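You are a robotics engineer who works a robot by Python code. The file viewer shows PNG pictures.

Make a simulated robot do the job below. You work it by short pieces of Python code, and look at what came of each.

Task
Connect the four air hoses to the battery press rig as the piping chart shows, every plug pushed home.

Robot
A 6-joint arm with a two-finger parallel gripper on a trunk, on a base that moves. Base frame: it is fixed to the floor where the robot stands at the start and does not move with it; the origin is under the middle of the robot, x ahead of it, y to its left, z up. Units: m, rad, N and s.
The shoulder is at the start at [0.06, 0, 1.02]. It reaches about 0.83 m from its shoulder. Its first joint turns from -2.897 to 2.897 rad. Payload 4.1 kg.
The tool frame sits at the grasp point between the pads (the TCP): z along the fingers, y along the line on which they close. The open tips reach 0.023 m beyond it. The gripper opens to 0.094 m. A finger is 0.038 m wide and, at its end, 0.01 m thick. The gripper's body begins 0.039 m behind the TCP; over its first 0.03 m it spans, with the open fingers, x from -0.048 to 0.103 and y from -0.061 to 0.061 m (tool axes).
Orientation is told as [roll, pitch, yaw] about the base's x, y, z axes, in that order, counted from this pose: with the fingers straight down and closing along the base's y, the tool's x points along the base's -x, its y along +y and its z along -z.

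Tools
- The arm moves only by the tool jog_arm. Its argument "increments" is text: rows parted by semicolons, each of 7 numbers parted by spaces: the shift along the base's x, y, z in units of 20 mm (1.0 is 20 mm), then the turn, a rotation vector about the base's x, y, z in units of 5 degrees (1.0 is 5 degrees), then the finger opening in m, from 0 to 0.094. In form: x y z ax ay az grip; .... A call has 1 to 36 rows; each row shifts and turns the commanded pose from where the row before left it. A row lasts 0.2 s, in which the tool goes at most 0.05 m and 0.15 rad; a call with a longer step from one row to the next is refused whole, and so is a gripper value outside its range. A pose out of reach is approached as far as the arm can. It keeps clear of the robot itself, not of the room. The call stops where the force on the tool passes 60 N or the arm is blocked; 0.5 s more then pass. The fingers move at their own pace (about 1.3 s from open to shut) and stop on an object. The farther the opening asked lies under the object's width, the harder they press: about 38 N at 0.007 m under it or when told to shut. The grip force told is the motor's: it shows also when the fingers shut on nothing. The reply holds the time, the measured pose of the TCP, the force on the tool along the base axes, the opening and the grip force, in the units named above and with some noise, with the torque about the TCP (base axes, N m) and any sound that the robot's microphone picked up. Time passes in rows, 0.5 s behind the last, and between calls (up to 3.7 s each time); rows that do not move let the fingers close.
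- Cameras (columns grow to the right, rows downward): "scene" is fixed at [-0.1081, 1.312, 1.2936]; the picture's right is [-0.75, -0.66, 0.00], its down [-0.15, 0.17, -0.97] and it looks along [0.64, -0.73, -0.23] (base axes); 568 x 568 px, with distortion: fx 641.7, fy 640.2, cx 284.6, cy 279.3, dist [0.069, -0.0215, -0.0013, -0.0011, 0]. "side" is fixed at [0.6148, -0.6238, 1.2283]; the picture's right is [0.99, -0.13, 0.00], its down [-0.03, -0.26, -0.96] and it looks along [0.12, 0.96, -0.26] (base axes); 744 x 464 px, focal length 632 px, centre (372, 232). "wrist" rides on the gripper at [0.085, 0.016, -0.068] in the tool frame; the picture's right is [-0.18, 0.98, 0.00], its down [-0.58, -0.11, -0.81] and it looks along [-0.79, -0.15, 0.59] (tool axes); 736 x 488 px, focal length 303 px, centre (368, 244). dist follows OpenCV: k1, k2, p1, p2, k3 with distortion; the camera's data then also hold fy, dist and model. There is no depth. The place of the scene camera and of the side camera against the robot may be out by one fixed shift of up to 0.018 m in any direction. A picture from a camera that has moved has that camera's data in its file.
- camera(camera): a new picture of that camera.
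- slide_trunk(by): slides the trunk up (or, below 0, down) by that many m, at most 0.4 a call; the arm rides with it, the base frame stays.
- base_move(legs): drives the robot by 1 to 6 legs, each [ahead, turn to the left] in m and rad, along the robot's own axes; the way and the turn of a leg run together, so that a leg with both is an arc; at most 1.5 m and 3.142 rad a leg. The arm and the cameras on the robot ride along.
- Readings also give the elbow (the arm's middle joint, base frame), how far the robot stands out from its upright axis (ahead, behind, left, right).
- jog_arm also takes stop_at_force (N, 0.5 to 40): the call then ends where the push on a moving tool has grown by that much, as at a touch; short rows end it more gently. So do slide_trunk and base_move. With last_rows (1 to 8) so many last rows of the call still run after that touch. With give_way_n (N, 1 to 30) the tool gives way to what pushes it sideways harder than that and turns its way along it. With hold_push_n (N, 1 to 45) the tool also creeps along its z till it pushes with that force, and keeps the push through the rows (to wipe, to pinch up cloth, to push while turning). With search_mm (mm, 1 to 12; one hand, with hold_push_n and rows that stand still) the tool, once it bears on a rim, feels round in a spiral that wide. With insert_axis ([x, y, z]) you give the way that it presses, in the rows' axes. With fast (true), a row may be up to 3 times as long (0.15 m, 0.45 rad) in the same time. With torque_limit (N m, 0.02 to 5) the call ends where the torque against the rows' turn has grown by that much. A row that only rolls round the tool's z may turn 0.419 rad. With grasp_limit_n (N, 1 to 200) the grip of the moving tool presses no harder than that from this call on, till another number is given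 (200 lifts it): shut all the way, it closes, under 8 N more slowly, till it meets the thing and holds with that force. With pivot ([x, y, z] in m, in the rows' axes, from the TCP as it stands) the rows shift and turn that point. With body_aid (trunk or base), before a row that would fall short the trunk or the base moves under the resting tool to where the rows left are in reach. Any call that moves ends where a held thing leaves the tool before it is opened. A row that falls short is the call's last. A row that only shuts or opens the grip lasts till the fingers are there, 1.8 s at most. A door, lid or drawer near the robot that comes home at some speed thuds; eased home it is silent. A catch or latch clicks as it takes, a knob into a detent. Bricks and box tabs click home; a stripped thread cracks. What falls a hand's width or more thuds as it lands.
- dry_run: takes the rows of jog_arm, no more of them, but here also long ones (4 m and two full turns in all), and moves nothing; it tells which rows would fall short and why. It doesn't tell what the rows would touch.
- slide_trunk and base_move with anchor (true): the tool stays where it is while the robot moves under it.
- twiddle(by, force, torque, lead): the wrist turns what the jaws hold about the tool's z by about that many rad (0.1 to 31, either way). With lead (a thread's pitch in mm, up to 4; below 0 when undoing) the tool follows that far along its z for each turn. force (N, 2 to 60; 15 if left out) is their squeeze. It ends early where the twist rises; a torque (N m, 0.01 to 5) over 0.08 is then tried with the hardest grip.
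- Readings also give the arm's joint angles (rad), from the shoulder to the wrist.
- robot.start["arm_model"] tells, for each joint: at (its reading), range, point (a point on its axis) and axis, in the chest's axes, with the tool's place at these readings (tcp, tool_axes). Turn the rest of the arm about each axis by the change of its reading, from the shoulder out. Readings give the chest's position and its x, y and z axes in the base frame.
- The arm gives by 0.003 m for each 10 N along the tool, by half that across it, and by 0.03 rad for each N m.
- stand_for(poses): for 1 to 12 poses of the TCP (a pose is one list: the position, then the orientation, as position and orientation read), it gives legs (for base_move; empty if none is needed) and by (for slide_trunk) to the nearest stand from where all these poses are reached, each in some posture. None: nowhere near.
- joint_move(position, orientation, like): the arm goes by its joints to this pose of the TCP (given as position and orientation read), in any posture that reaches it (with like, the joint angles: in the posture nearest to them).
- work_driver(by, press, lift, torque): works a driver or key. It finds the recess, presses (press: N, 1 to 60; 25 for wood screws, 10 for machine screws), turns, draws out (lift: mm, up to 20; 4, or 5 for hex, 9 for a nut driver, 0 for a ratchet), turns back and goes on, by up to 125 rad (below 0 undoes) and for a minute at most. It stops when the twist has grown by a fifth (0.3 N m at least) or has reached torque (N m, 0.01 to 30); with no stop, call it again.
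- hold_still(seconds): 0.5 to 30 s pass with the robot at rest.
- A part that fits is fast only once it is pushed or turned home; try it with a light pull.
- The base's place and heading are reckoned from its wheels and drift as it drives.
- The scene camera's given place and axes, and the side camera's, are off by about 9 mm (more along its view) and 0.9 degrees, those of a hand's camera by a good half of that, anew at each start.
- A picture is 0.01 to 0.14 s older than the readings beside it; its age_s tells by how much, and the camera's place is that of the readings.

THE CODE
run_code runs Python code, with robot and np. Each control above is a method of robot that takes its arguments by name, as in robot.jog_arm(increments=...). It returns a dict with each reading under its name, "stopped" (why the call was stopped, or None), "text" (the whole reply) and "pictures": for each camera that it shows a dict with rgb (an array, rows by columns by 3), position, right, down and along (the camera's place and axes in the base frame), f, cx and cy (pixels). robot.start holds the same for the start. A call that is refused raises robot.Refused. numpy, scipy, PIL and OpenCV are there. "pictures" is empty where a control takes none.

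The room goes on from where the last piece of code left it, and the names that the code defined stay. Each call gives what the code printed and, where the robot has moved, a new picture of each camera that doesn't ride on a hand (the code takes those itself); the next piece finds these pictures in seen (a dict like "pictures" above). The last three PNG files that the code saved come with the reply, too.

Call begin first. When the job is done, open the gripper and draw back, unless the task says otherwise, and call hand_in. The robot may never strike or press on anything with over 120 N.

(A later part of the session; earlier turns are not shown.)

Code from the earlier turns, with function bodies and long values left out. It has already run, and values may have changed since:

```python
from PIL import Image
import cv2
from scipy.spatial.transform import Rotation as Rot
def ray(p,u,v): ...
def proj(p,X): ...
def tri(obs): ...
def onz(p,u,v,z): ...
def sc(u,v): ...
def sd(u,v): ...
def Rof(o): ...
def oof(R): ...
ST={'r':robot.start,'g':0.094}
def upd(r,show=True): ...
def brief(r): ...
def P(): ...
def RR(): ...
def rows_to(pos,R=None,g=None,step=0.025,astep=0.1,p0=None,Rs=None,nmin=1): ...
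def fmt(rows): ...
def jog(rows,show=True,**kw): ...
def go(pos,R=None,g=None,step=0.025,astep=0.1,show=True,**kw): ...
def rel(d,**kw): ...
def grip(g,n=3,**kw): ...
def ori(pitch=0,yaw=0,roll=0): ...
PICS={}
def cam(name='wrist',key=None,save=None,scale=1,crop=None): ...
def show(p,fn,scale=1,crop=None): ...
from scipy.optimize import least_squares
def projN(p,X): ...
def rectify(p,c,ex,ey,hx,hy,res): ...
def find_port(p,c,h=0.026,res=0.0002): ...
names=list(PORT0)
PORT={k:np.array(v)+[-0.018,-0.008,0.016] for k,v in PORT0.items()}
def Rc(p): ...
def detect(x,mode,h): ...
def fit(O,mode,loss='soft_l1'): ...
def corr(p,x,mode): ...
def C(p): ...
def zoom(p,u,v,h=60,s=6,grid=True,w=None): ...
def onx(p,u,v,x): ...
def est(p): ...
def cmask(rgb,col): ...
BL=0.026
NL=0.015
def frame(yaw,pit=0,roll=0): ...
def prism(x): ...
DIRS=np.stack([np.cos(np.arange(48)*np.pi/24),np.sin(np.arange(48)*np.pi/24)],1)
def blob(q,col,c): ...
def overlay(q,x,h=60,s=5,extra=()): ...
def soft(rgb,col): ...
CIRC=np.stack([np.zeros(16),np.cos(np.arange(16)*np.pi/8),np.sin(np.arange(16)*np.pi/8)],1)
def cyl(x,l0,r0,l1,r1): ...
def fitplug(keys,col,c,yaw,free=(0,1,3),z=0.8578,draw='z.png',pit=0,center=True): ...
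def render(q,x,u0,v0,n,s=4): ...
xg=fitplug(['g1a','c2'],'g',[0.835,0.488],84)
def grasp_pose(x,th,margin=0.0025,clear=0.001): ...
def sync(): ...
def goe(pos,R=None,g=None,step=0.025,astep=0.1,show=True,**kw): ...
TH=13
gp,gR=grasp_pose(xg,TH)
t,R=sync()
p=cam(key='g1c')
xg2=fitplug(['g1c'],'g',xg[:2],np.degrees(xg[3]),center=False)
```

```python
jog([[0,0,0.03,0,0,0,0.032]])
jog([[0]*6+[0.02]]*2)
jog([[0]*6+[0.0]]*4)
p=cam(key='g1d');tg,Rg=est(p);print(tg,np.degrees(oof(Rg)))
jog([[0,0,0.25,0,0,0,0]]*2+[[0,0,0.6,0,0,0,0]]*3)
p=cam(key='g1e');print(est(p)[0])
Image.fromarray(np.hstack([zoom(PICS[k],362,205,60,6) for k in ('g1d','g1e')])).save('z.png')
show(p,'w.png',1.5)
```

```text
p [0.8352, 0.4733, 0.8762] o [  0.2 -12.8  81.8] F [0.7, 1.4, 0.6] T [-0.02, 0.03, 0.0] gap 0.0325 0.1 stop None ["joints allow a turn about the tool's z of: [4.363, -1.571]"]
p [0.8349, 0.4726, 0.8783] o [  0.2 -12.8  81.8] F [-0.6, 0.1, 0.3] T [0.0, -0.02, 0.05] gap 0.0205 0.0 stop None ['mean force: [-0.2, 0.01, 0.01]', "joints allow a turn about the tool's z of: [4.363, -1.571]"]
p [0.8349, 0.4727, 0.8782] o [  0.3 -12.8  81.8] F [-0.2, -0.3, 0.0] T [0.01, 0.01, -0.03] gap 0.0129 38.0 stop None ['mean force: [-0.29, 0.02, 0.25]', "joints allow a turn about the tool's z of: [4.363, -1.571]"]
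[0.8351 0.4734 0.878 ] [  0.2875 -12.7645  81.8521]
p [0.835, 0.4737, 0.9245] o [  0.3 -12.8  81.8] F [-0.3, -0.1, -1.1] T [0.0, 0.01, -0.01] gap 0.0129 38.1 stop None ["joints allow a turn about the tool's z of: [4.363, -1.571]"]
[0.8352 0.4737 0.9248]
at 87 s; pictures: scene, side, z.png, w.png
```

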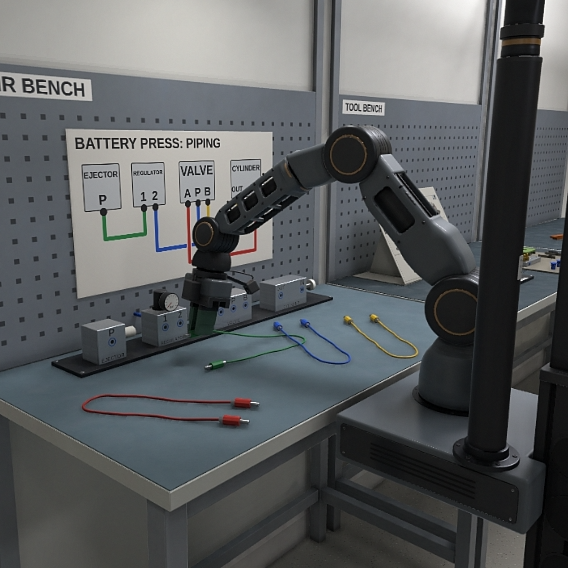

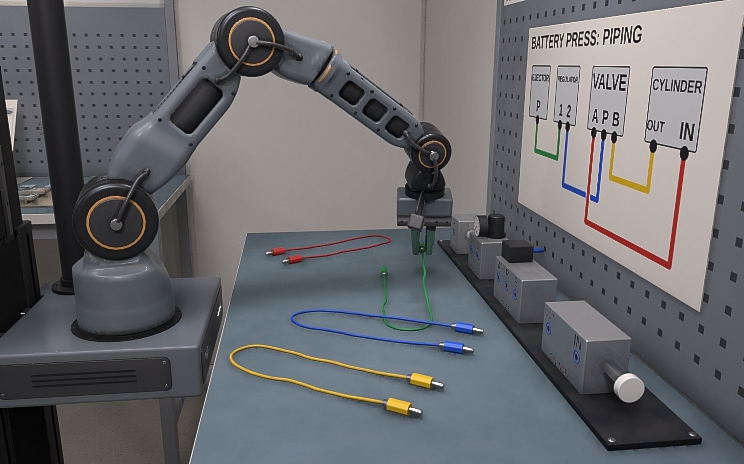

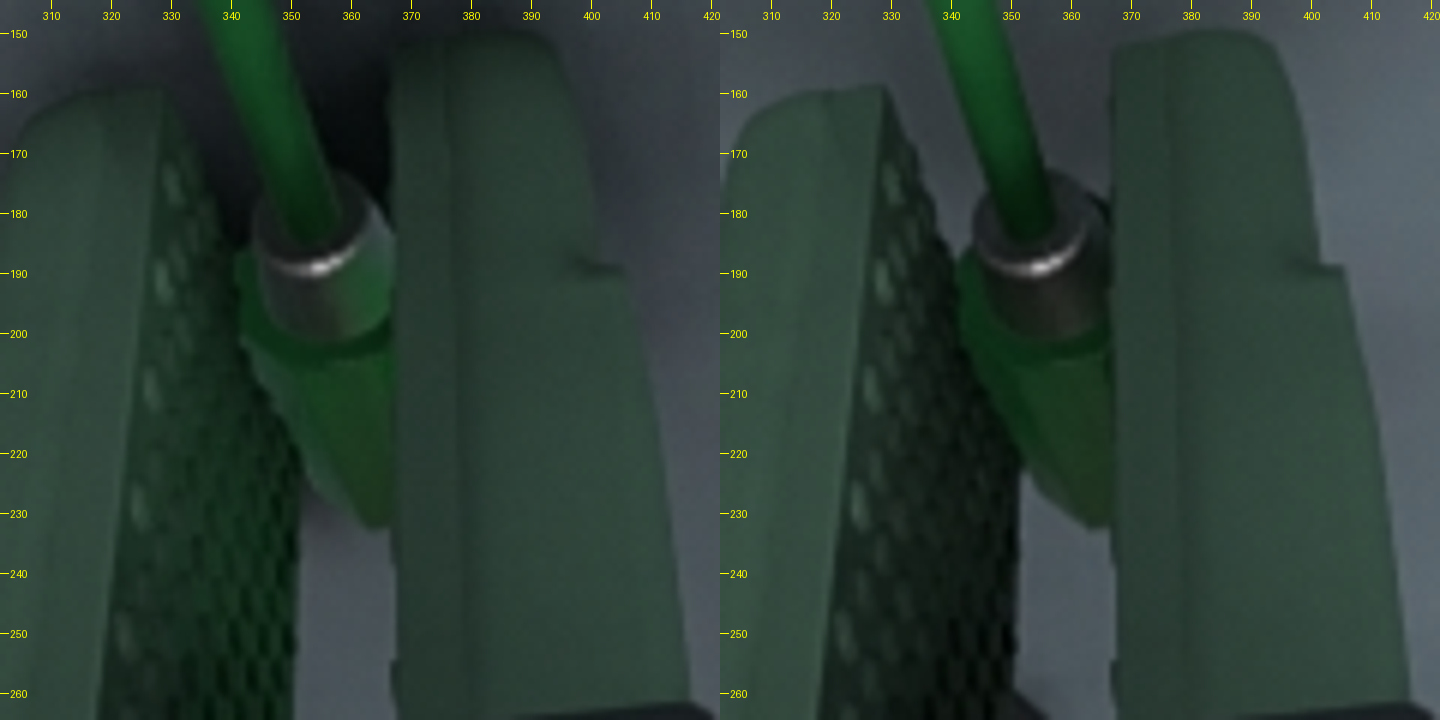

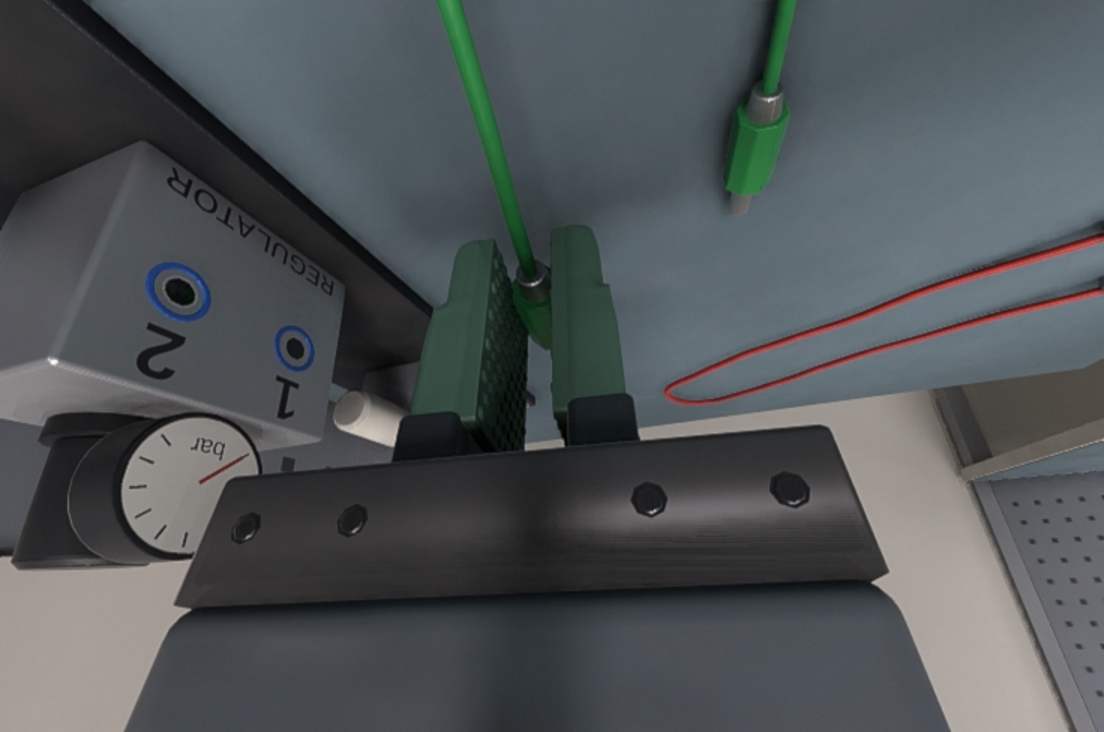

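```python
HOLD={}
def set_hold(x,tg,Rg,z=0.8575):
    c=x[:3].copy();c[2]=z
    ct=Rg.T@(c-tg);a=Rg.T@frame(x[3])[:,0]
    print('lateral before centring',ct[1],np.degrees(a[1]));ct[1]=0;a[1]=0;a/=np.linalg.norm(a)
    HOLD.update(c=ct,a=a,tip=ct+a*(BL/2+NL),th=np.degrees(np.arctan2(a[2],-a[0])))
    print(HOLD)
set_hold(xg2,tg,Rg)
def port_pose(n,off):
    R=ori(-HOLD['th'],0.1)
    return PORT[n]+[-off,0,0]-R@HOLD['tip'],R
def port_err(p,which=None,h=0.014,thr=0.8):
    q=C(p);out={}
    for n in (which or names):
        if np.linalg.norm(PORT[n]-q['position'])>0.26: continue
        o=find_port(q,PORT[n],h=h,res=0.0001)
        if o and o[1]>thr: out[n]=(np.round((o[2]-PORT[n])[1:]*1000,1),round(float(o[1]),2))
    return out
def status(n,key=None):
    p=cam(key=key);t,R=est(p);tip=t+R@HOLD['tip']
    print('tip-port mm',np.round((tip-PORT[n])*1000,1),'axis',np.round(R@HOLD['a'],3),port_err(p))
    return p
pp,pR=port_pose('r1',0.05);print(pp)
goe(pp+[0,0,0.005],pR,step=0.01,astep=0.08)
pp,pR=port_pose('r1',0.02)
goe(pp,pR,step=0.008)
p=status('r1','i0');show(p,'w.png',1.5)
s=cam('side');Image.fromarray(zoom(s,450,230,60,8)).save('z.png')
```

```text
lateral before centring 0.0013584007009245515 -0.03671703256249588
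{'c': array([-0.0096,  0.    ,  0.0232]), 'a': array([-0.9753,  0.    ,  0.2209]), 'tip': array([-0.0369,  0.    ,  0.0294]), 'th': np.float64(12.764509093393517)}
[0.8393 0.4881 0.9185]
p [0.8386, 0.4884, 0.9213] o [  0.  -12.8   0.2] F [-0.3, -0.5, -1.1] T [0.0, -0.01, 0.0] gap 0.0129 37.6 stop None ["joints allow a turn about the tool's z of: [2.443, -3.316]"]
p [0.868, 0.4866, 0.9208] o [  0.  -12.8   0.3] F [-0.3, 0.4, 0.9] T [0.01, -0.04, 0.0] gap 0.0129 37.9 stop None ["joints allow a turn about the tool's z of: [2.618, -3.316]"]
tip-port mm [-21.2  -1.4   2. ] axis [1.    0.005 0.001] {'ejP': (array([-0.1,  0.6]), 0.95), 'vA': (array([-1.5,  0.5]), 0.83)}
at 93 s; pictures: scene, side, w.png, z.png
```

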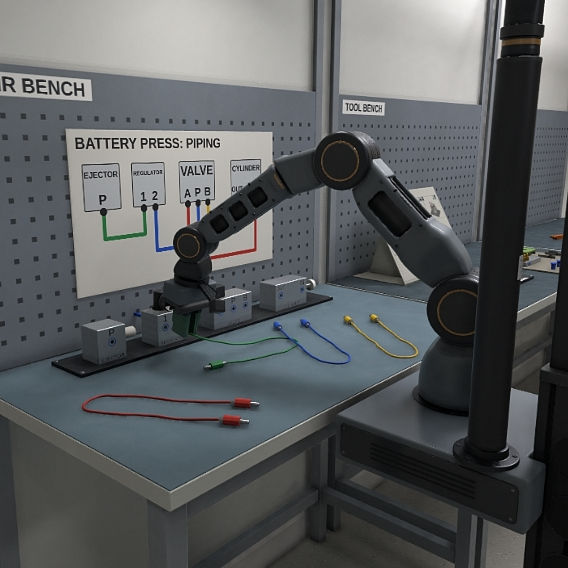

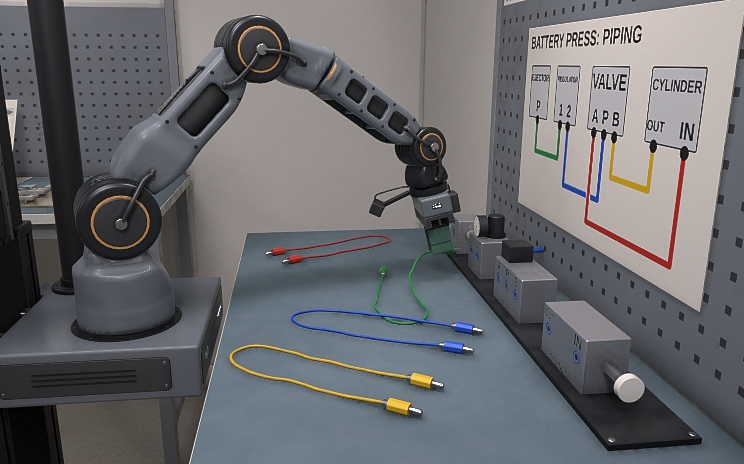

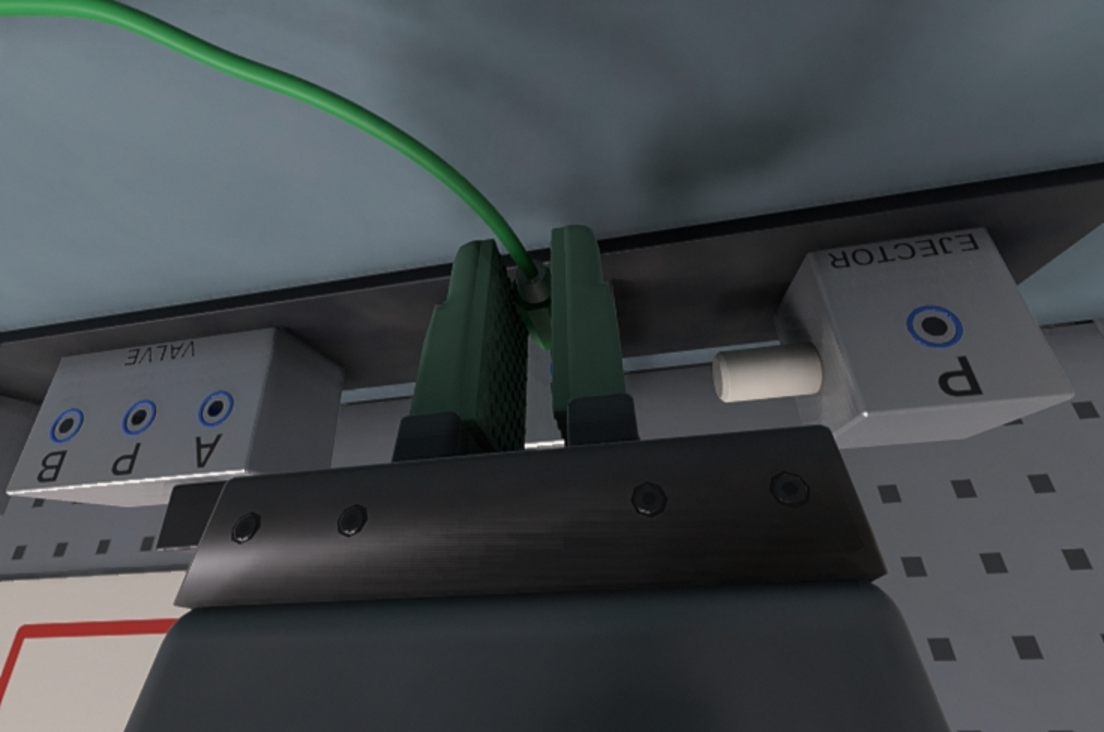

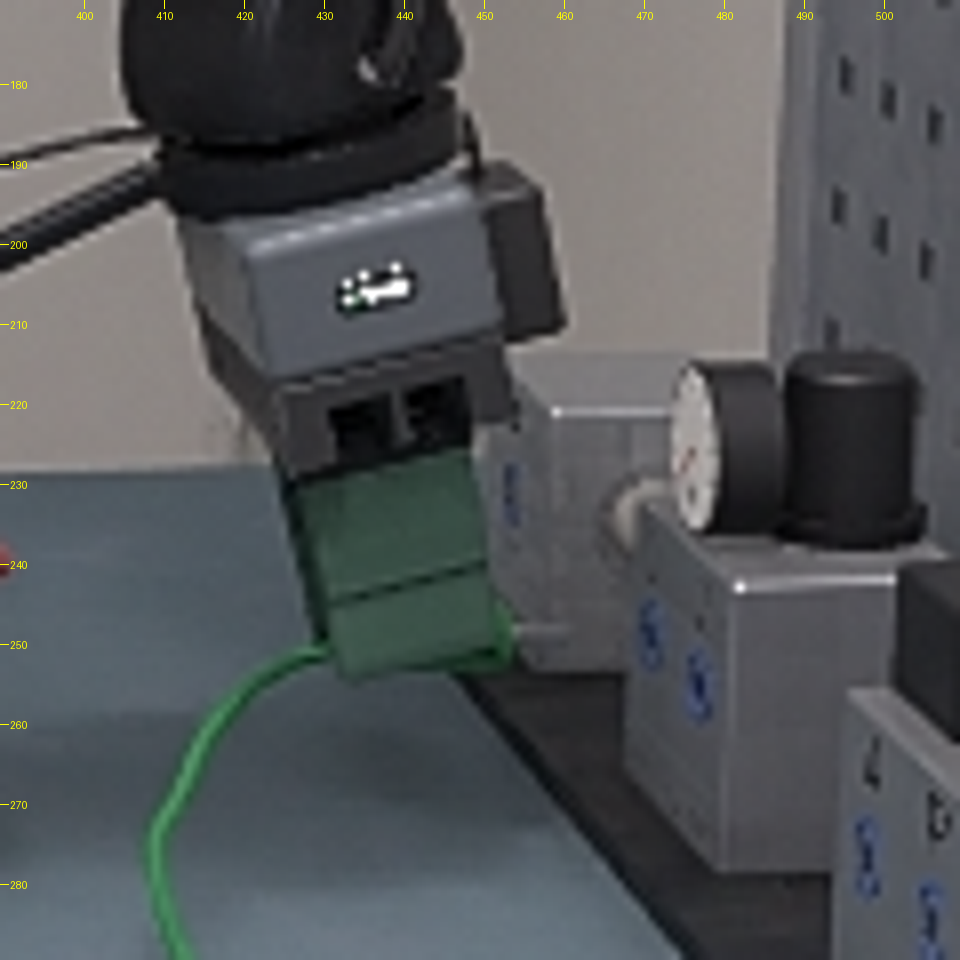

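```python
def vest(p,skip=(),verbose=False):
    q=C(p);t,R=est(p);obs=[]
    for n in names:
        if n in skip or np.linalg.norm(PORT[n]-q['position'])>0.33: continue
        u,v=projN(q,PORT[n])
        if not(12<u<724 and 12<v<476): continue
        o=find_port(q,PORT[n],h=0.0145,res=0.00015)
        if o and o[1]>0.76: obs.append((n,o[0]))
    def mv(y):
        Q=dict(q);dR=Rot.from_rotvec(y[3:]*0.001).as_matrix()
        Q['position']=t+y[:3]*0.0007+dR@(q['position']-t)
        for k in ('right','down','along'): Q[k]=dR@q[k]
        return Q,t+y[:3]*0.0007,dR@R
    def res(y):
        Q=mv(y)[0]
        return np.concatenate([y]+[(projN(Q,PORT[n])-uv)/0.45 for n,uv in obs])
    s=least_squares(res,np.zeros(6),loss='soft_l1',f_scale=2)
    if verbose: print('  rings',[n for n,_ in obs],'shift mm',np.round(s.x[:3]*.7,1),'res',np.round(s.fun[6:]*.45,1))
    return mv(s.x)[1:]
def status(n,key=None):
    p=cam(key=key);t,R=vest(p,verbose=True);tip=t+R@HOLD['tip']
    e=tip-PORT[n]
    print('tip-port mm',np.round(e*1000,1),'axis',np.round(R@HOLD['a'],3))
    return p,e,R
def servo(n,off,it=5,tol=0.0005,gain=0.8):
    for i in range(it+1):
        p,e,R=status(n); d=np.array([-off,0,0])-e
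        if (np.abs(d[1:]).max()<tol and abs(d[0])<0.0015) or i==it: break
        if np.abs(d).max()<0.004: d=d*gain
        rv=Rot.from_matrix(port_pose(n,0)[1]@R.T).as_rotvec()
        if np.linalg.norm(rv)<0.012: rv*=0
        k=int(max(1,np.ceil(np.linalg.norm(d)/0.005)))
        jog([list(d/k/0.02)+list(np.degrees(rv)/5/k)+[ST['g']]]*k,show=False,pivot=list(R@HOLD['tip']))
        if ST['r']['stopped']: brief(ST['r']);break
    return p,e
p,e=servo('r1',0.012)
p,e=servo('r1',0.005)
brief(ST['r'])
s=cam('side');Image.fromarray(zoom(s,460,230,50,10)).save('z.png')
```

```text
rings ['ejP', 'vA', 'vP', 'vB'] shift mm [ 0.7  0.5 -0.8] res [-0.1 -0.   0.3 -0.1 -0.1 -0.1 -0.   0.1]
tip-port mm [-20.5  -0.8   1.2] axis [1.    0.005 0.001]
  rings ['ejP', 'vA', 'vP', 'vB'] shift mm [ 0.2 -0.7  0.6] res [-0.1  0.2  0.2  0.  -0.2 -0.1 -0.1  0.1]
tip-port mm [-11.9  -1.1  -0.5] axis [1.    0.005 0.002]
  rings ['ejP', 'vA', 'vP', 'vB'] shift mm [-0.3  0.1  0. ] res [ 0.   0.   0.3 -0.1 -0.2 -0.1 -0.1  0.1]
tip-port mm [-12.    0.3   0.8] axis [1.    0.006 0.003]
  rings ['ejP', 'vA', 'vP', 'vB'] shift mm [ 0.1  0.1 -0.5] res [-0.1 -0.1  0.4 -0.1 -0.2 -0.  -0.1  0.2]
tip-port mm [-11.9   0.4  -0.6] axis [1.    0.005 0.002]
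  rings ['ejP', 'vA', 'vP', 'vB'] shift mm [-0.2  0.1 -1. ] res [-0.  -0.   0.3 -0.2 -0.2 -0.1 -0.   0.1]
tip-port mm [-11.9  -0.8   0.2] axis [1.    0.005 0.003]
  rings ['ejP', 'vA', 'vP', 'vB'] shift mm [ 0.1 -0.1 -0.8] res [-0.1  0.   0.4 -0.2 -0.2 -0.1 -0.1  0.1]
tip-port mm [-12.9   0.3  -0.3] axis [1.    0.005 0.002]
  rings ['ejP', 'vA', 'vP', 'vB'] shift mm [ 0.1 -0.1 -0.8] res [-0.1  0.   0.4 -0.2 -0.2 -0.1 -0.1  0.1]
tip-port mm [-12.9   0.3  -0.3] axis [1.    0.005 0.002]
  rings ['ejP', 'vA', 'vP', 'vB'] shift mm [ 0.4  0.4 -0.2] res [-0.   0.1  0.3 -0.  -0.2 -0.2 -0.   0. ]
tip-port mm [-4.2 -0.2 -0.9] axis [1.    0.005 0.001]
  rings ['ejP', 'vA', 'vP', 'vB'] shift mm [ 0.4 -0.3  0.3] res [-0.   0.2  0.3 -0.1 -0.3 -0.   0.  -0. ]
tip-port mm [-4.1  0.8 -0. ] axis [1.    0.005 0.001]
  rings ['ejP', 'vA', 'vP', 'vB'] shift mm [-0.3  0.4 -0.3] res [ 0.  -0.   0.4 -0.  -0.3 -0.1 -0.   0.1]
tip-port mm [-4.7 -0.   1. ] axis [1.    0.005 0.003]
  rings ['ejP', 'vA', 'vP', 'vB'] shift mm [ 0.6 -0.7 -0.6] res [-0.2  0.1  0.3 -0.  -0.2 -0.2 -0.   0. ]
tip-port mm [-4.7  0.  -0.2] axis [1.    0.004 0.001]
p [0.8855, 0.4887, 0.9186] o [  0.  -12.8   0.3] F [0.1, -0.1, -0.1] T [0.03, 0.03, 0.0] gap 0.0129 38.6 stop None ["joints allow a turn about the tool's z of: [2.618, -3.316]"]
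at 98 s; pictures: scene, side, z.png
```

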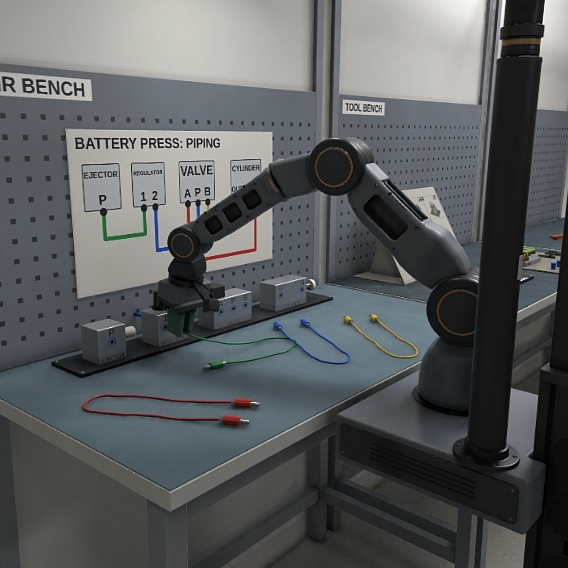

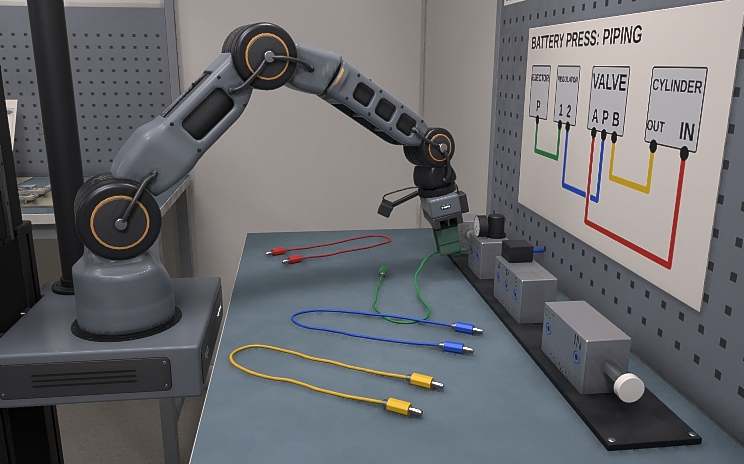

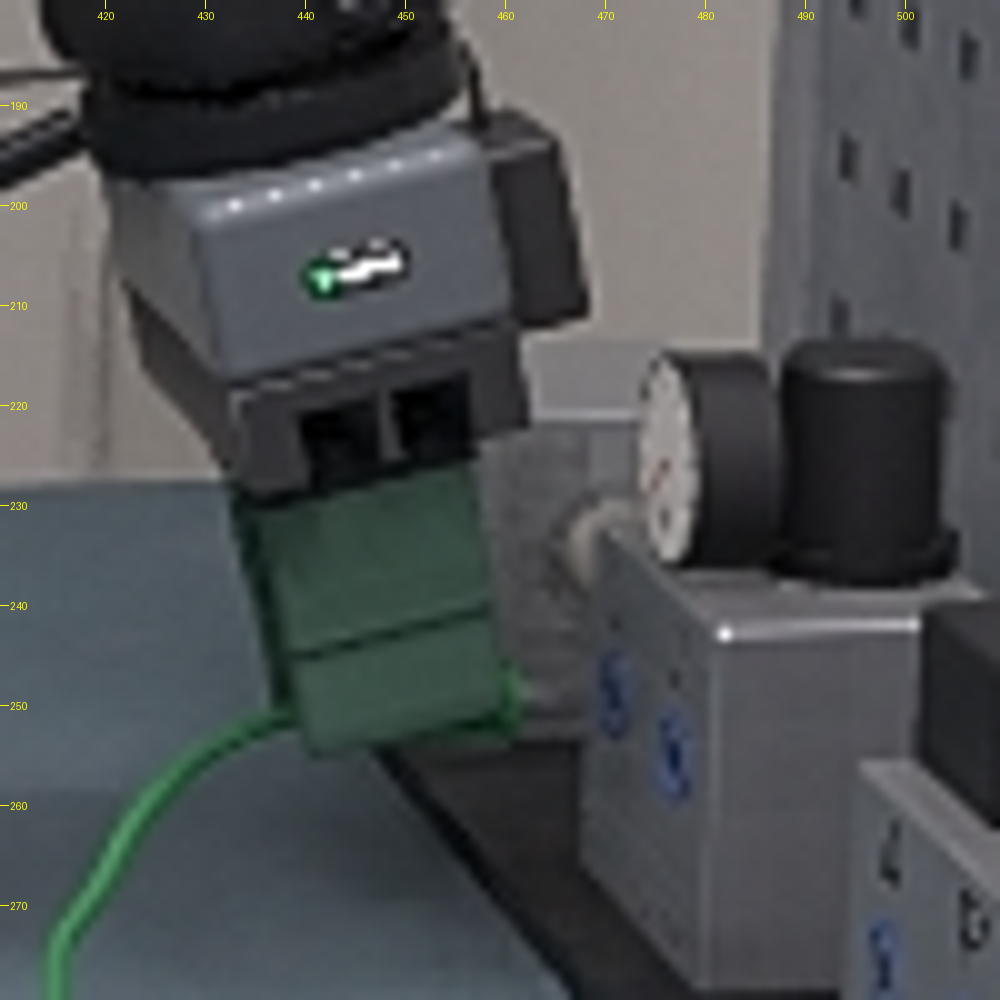

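```python
r=jog([[0.05,0,0,0,0,0,0]]*20,stop_at_force=5)
p,e,R=status('r1','i1')
s=cam('side');Image.fromarray(np.hstack([zoom(s,460,230,50,7),zoom(p,362,205,50,7)])).save('z.png')
```

```text
p [0.8934, 0.4881, 0.9186] o [  0.1 -12.7   0.2] F [-0.4, 0.0, -1.0] T [-0.05, 0.03, -0.02] gap 0.0129 38.0 stop stopped in row 13: the force on the tool changed by as much as was asked; the commanded pose now lies on the row's line, as far along as the tool got ["joints allow a turn about the tool's z of: [2.618, -3.316]", "stopped in row 13: the force on the tool changed by as much as was asked; the commanded pose now lies on the row's line, as far along as the tool got"]
  rings ['ejP', 'vA', 'vP'] shift mm [ 0.7 -0.2 -0.5] res [-0.1  0.   0.4  0.  -0.2 -0.1]
tip-port mm [ 5.  -0.1 -0.2] axis [ 1.     0.003 -0.001]
at 101 s; pictures: scene, side, z.png
```

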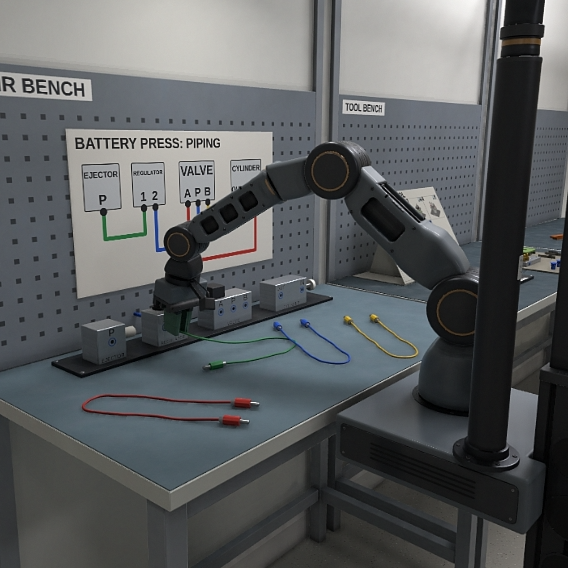

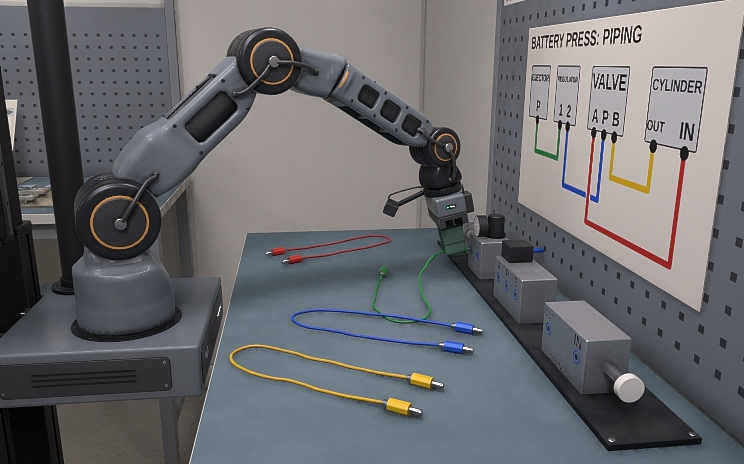

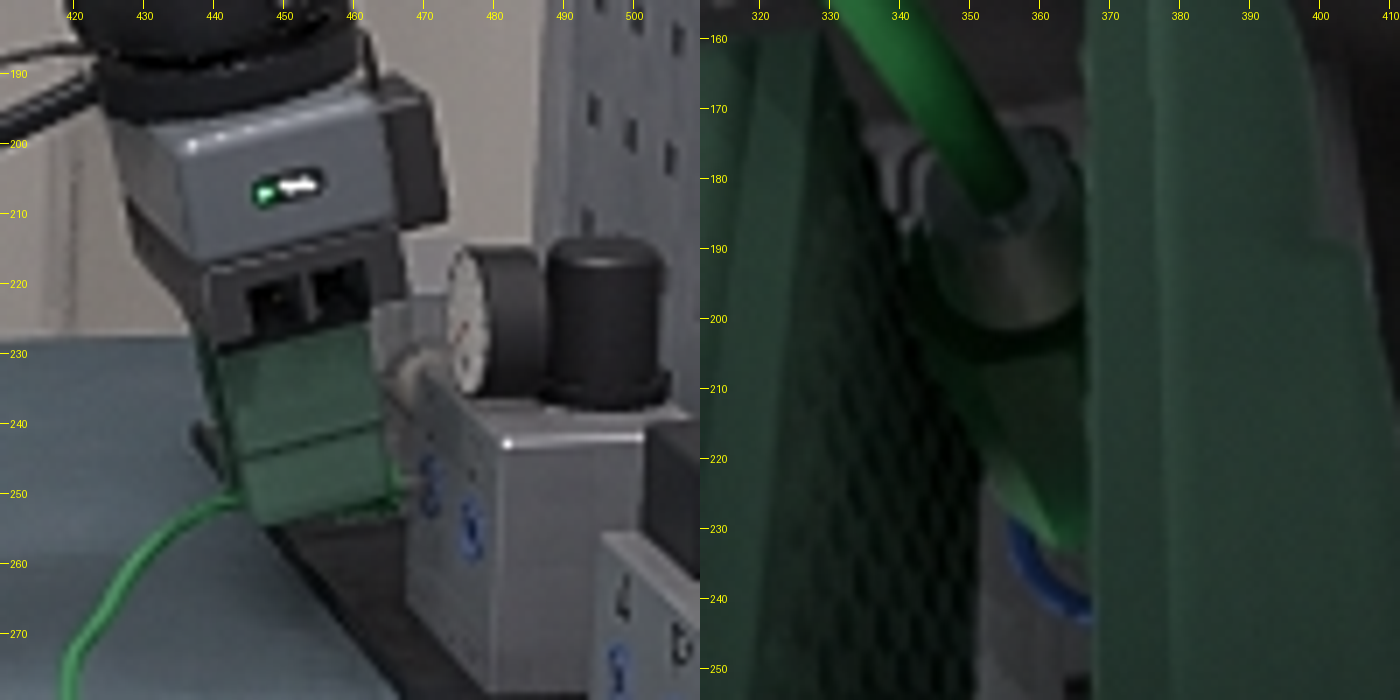

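```python
import re
def meanF(r):
    m=re.search(r'mean force: \[(.*?)\]',r['text'])
    return np.array([float(a) for a in m.group(1).split(',')]) if m else np.array(r['wrist_force'])
def sounds(r): return [l for l in r['text'].split('\n') if not any(l.startswith(k) for k in ['clock','position','orientation','wrist_force','torque','finger_gap','gripper_force','joint','elbow','trunk travel','robot x','stands out','chest','mean force'])]
def stepin(n,d,quiet=False):
    r=jog([list(np.array(d)/0.02)+[0,0,0,ST['g']]]+[[0]*6+[ST['g']]]*3,show=False)
    p=cam();t,R=vest(p);e=t+R@HOLD['tip']-PORT[n];F=meanF(r)
    print('e',np.round(e*1000,1),'F',F,'T',r['torque'],'gap',r['finger_gap'],sounds(r))
    return e,F,r
for i in range(12):
    e,F,r=stepin('r1',[0.001,0,0])
    if F[0]<-22 or abs(F[1])>10 or abs(F[2])>10 or sounds(r): break
p=cam(key='i2')
s=cam('side');Image.fromarray(np.hstack([zoom(s,460,230,50,7),zoom(p,362,205,50,7)])).save('z.png')
```

```text
e [ 4.9 -0.  -0.2] F [ 0.12 -0.16  0.09] T [0.01, -0.02, 0.02] gap 0.0129 []
e [ 5.  -0.1 -0.2] F [-3.96 -0.62  2.38] T [-0.03, 0.0, -0.02] gap 0.0129 []
e [ 5.   0.  -0.2] F [-5.3  -1.55  0.78] T [-0.01, 0.07, -0.06] gap 0.0129 []
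e [ 5.3 -0.1 -0.3] F [-6.26 -0.45  0.5 ] T [0.0, 0.12, 0.02] gap 0.0129 []
e [ 6.9  0.  -0.3] F [-4.18 -0.05  0.51] T [0.03, 0.05, 0.01] gap 0.0129 []
e [ 7.8 -0.1 -0.3] F [-3.55  0.62  0.33] T [0.02, 0.04, 0.01] gap 0.0129 []
e [ 8.5  0.  -0.2] F [-5.36  0.72  0.38] T [-0.01, 0.04, 0.03] gap 0.0129 []
e [ 8.9  0.1 -0.3] F [-6.87 -0.08  0.6 ] T [-0.01, 0.1, 0.03] gap 0.0129 []
e [ 9.5  0.2 -0.3] F [-9.87  0.16  1.16] T [0.01, 0.13, -0.04] gap 0.0129 []
e [ 9.8  0.2 -0.3] F [-10.15  -0.12   2.84] T [-0.01, 0.11, 0.04] gap 0.0129 []
e [10.4  0.2 -0.3] F [-13.1    0.3    1.95] T [0.01, 0.21, -0.03] gap 0.0129 []
e [10.9  0.1 -0.3] F [-14.88  -0.47   1.72] T [-0.02, 0.23, -0.05] gap 0.0129 []
at 112 s; pictures: scene, side, z.png
```

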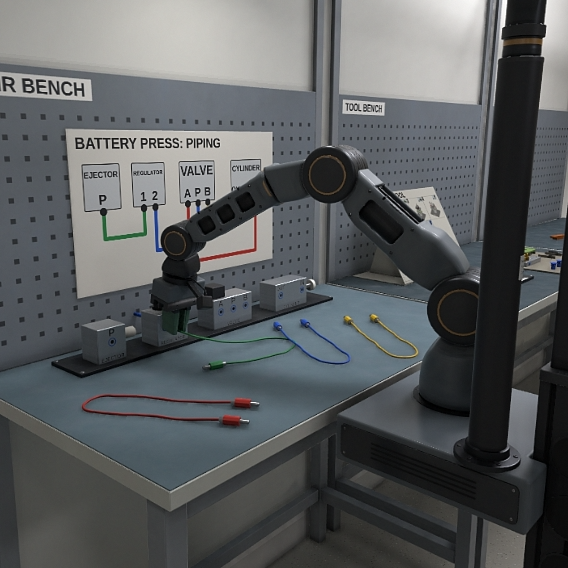

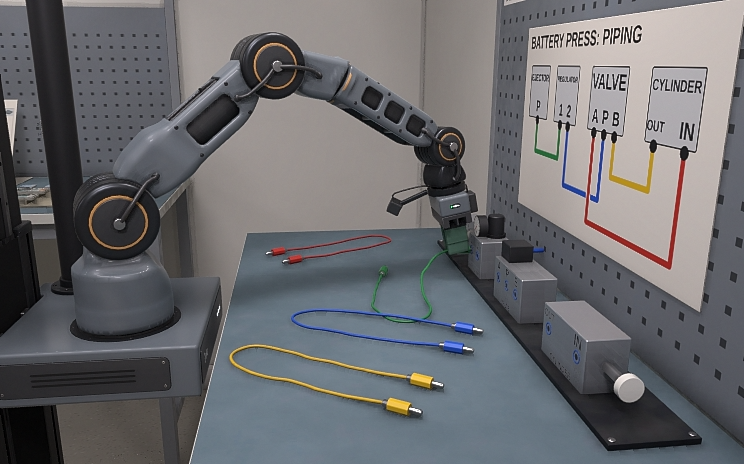

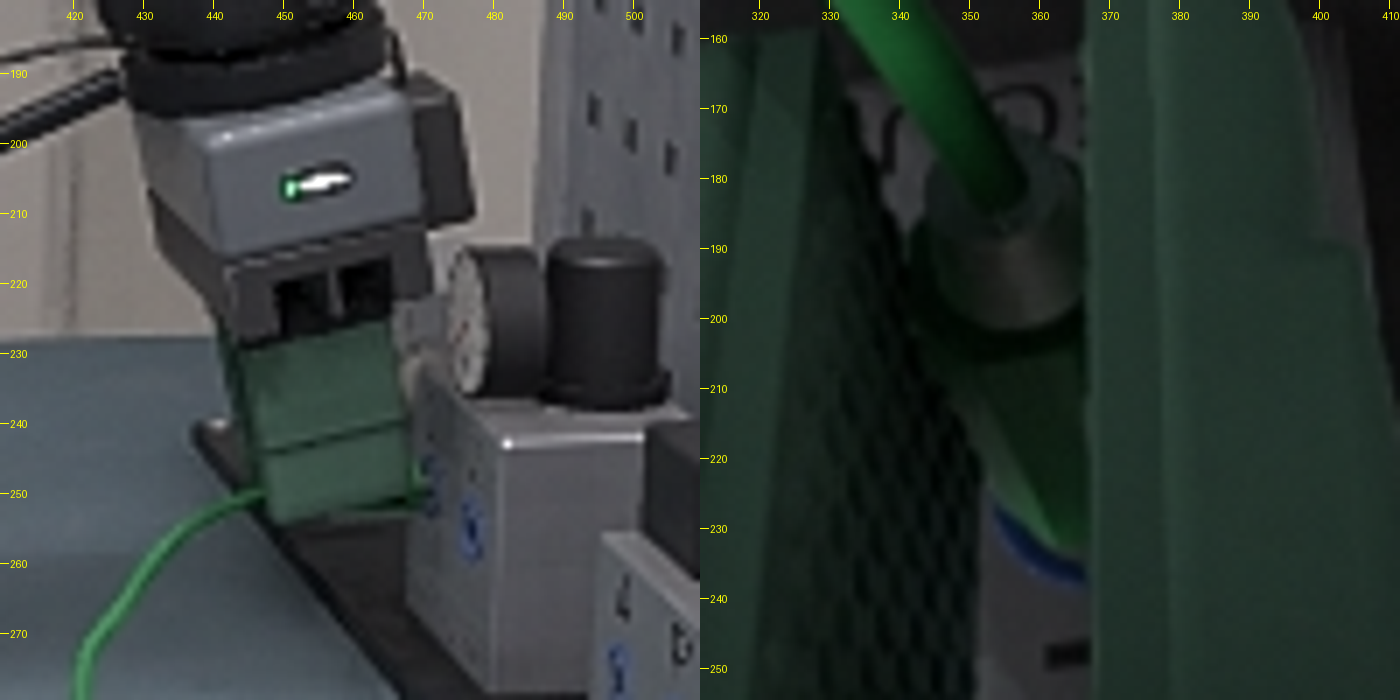

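```python
for i in range(10):
    e,F,r=stepin('r1',[0.001,0,0])
    if F[0]<-32 or abs(F[1])>10 or abs(F[2])>12 or sounds(r): break
p=cam(key='i3')
s=cam('side');Image.fromarray(np.hstack([zoom(s,460,230,50,7),zoom(p,362,205,50,7)])).save('z.png')
```

```text
e [13.4  0.3 -0.4] F [-12.1    0.07   2.26] T [0.02, 0.18, 0.01] gap 0.0129 []
e [14.3  0.  -0.3] F [-11.6    0.46   0.58] T [-0.01, 0.2, 0.04] gap 0.0129 ['heard: snap']
at 114 s; pictures: scene, side, z.png
```

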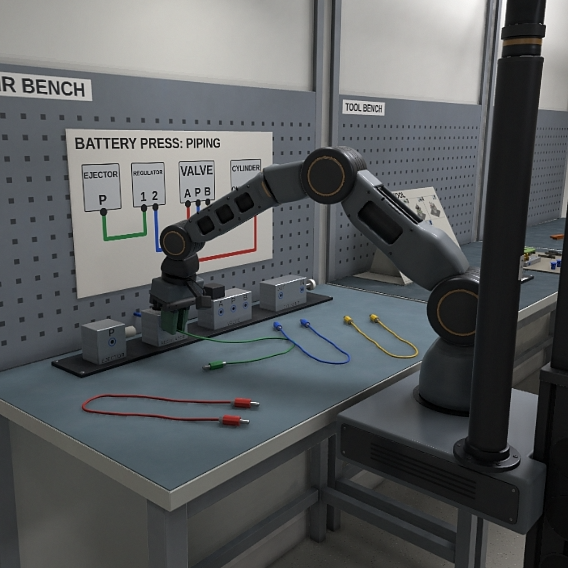

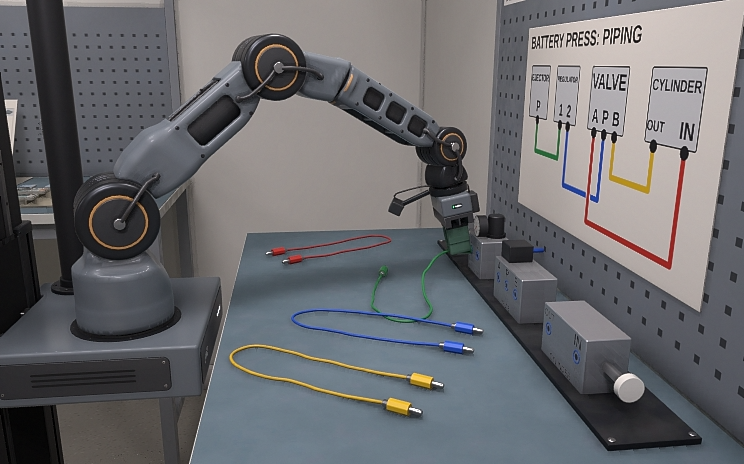

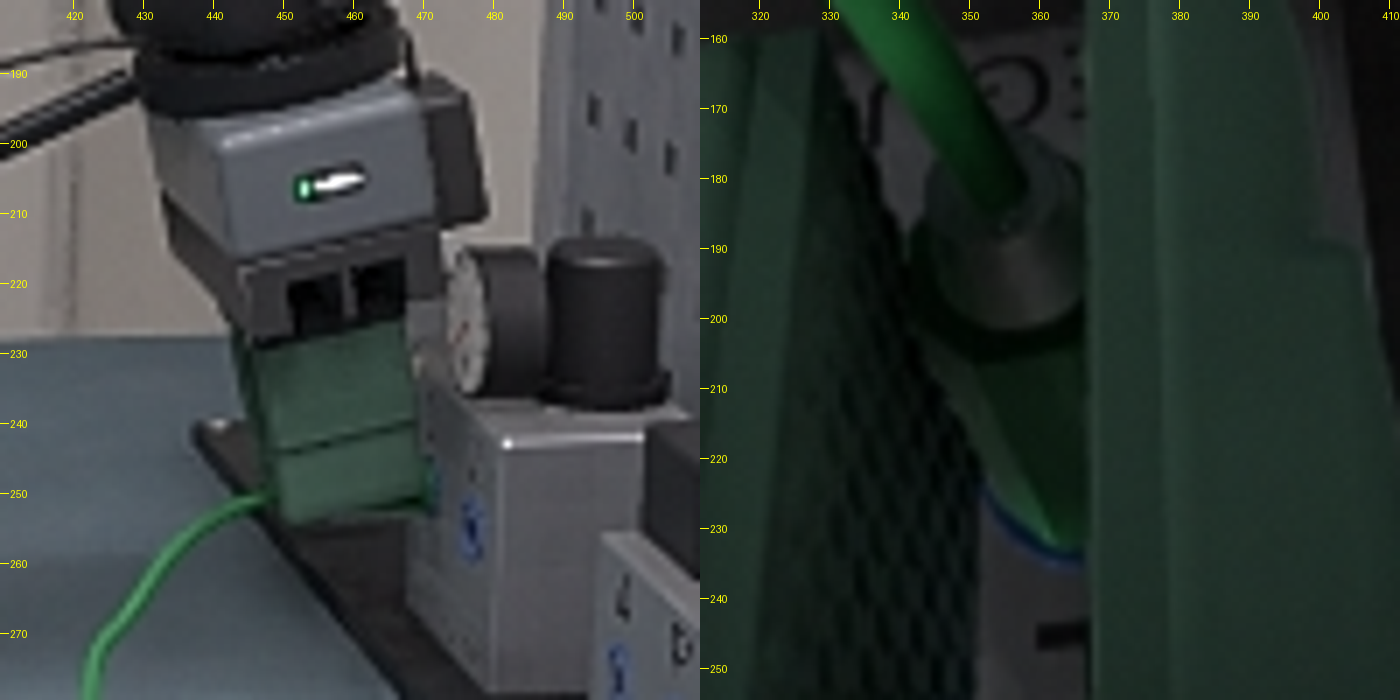

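```python
for i in range(4):
    e,F,r=stepin('r1',[0.001,0,0])
    if F[0]<-20: break
print('pull')
for i in range(14):
    e,F,r=stepin('r1',[-0.002 if F[0]<-9 else -0.001,0,0])
    if F[0]>5: break
```

```text
e [15.   0.2 -0.4] F [-12.72   0.23   0.6 ] T [0.01, 0.2, -0.01] gap 0.0129 []
e [15.   0.2 -0.4] F [-14.49   0.37   0.76] T [-0.01, 0.23, 0.05] gap 0.0129 []
e [14.9  0.1 -0.4] F [-18.39   0.13   1.41] T [0.01, 0.23, 0.06] gap 0.0129 []
e [15.   0.1 -0.4] F [-20.33  -0.87   3.71] T [-0.01, 0.24, 0.02] gap 0.0129 []
pull
e [14.9 -0.1 -0.4] F [-14.59  -0.03   0.49] T [0.01, 0.21, -0.03] gap 0.0129 []
e [14.9 -0.1 -0.3] F [-8.24  0.06 -0.07] T [0.01, 0.12, 0.0] gap 0.0129 []
e [14.9 -0.1 -0.3] F [-7.18  0.21  0.41] T [0.02, 0.11, 0.03] gap 0.0129 []
e [15.   0.2 -0.4] F [-5.36  1.1  -1.39] T [0.04, 0.09, 0.05] gap 0.0129 []
e [14.9 -0.  -0.3] F [-1.66  1.7   0.69] T [0.02, 0.03, 0.03] gap 0.0129 []
e [14.9  0.  -0.3] F [-0.33  0.49 -1.95] T [0.03, 0.02, 0.07] gap 0.0129 []
e [14.9  0.1 -0.3] F [ 3.44  0.21 -2.49] T [0.01, 0.02, 0.04] gap 0.0129 []
e [15.   0.1 -0.3] F [ 7.04  0.27 -2.34] T [-0.01, -0.03, 0.03] gap 0.0129 []
at 124 s; pictures: scene, side
```

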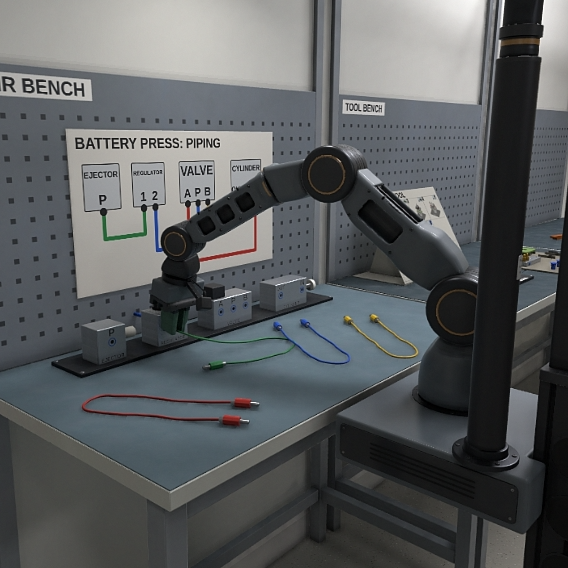

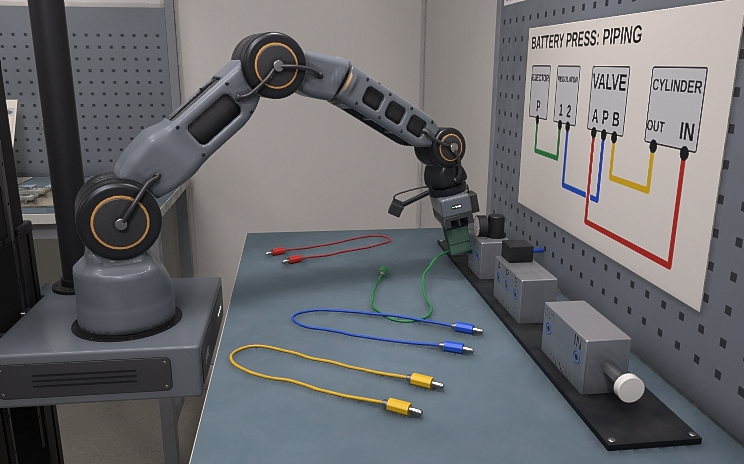

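```python
stepin('r1',[0.0022,0,0])
def release():
    jog([[0]*6+[0.024]]*3,show=False)
    jog([[-0.12,0,0.25,0,0,0,0.024]]*4+[[-0.5,0,0.6,0,0,0,0.024]]*3)
release()
goe([0.80,0.50,0.97],ori(-5,40),g=0.04)
p=cam(key='g2o',save='w.png',scale=1.5)
xg=fitplug(['g2o'],'g',[0.762,0.497],75)
```

```text
e [15.   0.1 -0.3] F [ 0.45 -0.56  0.1 ] T [-0.01, -0.03, -0.01] gap 0.0129 []
p [0.8646, 0.4885, 0.9731] o [ -0.1 -12.8   0.3] F [0.0, 0.5, 0.4] T [-0.01, 0.01, 0.02] gap 0.0239 0.1 stop None ["joints allow a turn about the tool's z of: [2.618, -3.316]"]
p [0.7994, 0.4995, 0.9704] o [-0.3 -5.3 40.2] F [0.5, -0.2, 0.2] T [0.0, 0.01, 0.04] gap 0.04 0.1 stop None ["joints allow a turn about the tool's z of: [3.316, -2.618]"]
plug [0.767  0.4985 0.8578] [71.8292  0.      0.    ] err [0.03]
at 130 s; pictures: scene, side, w.png, z.png
```

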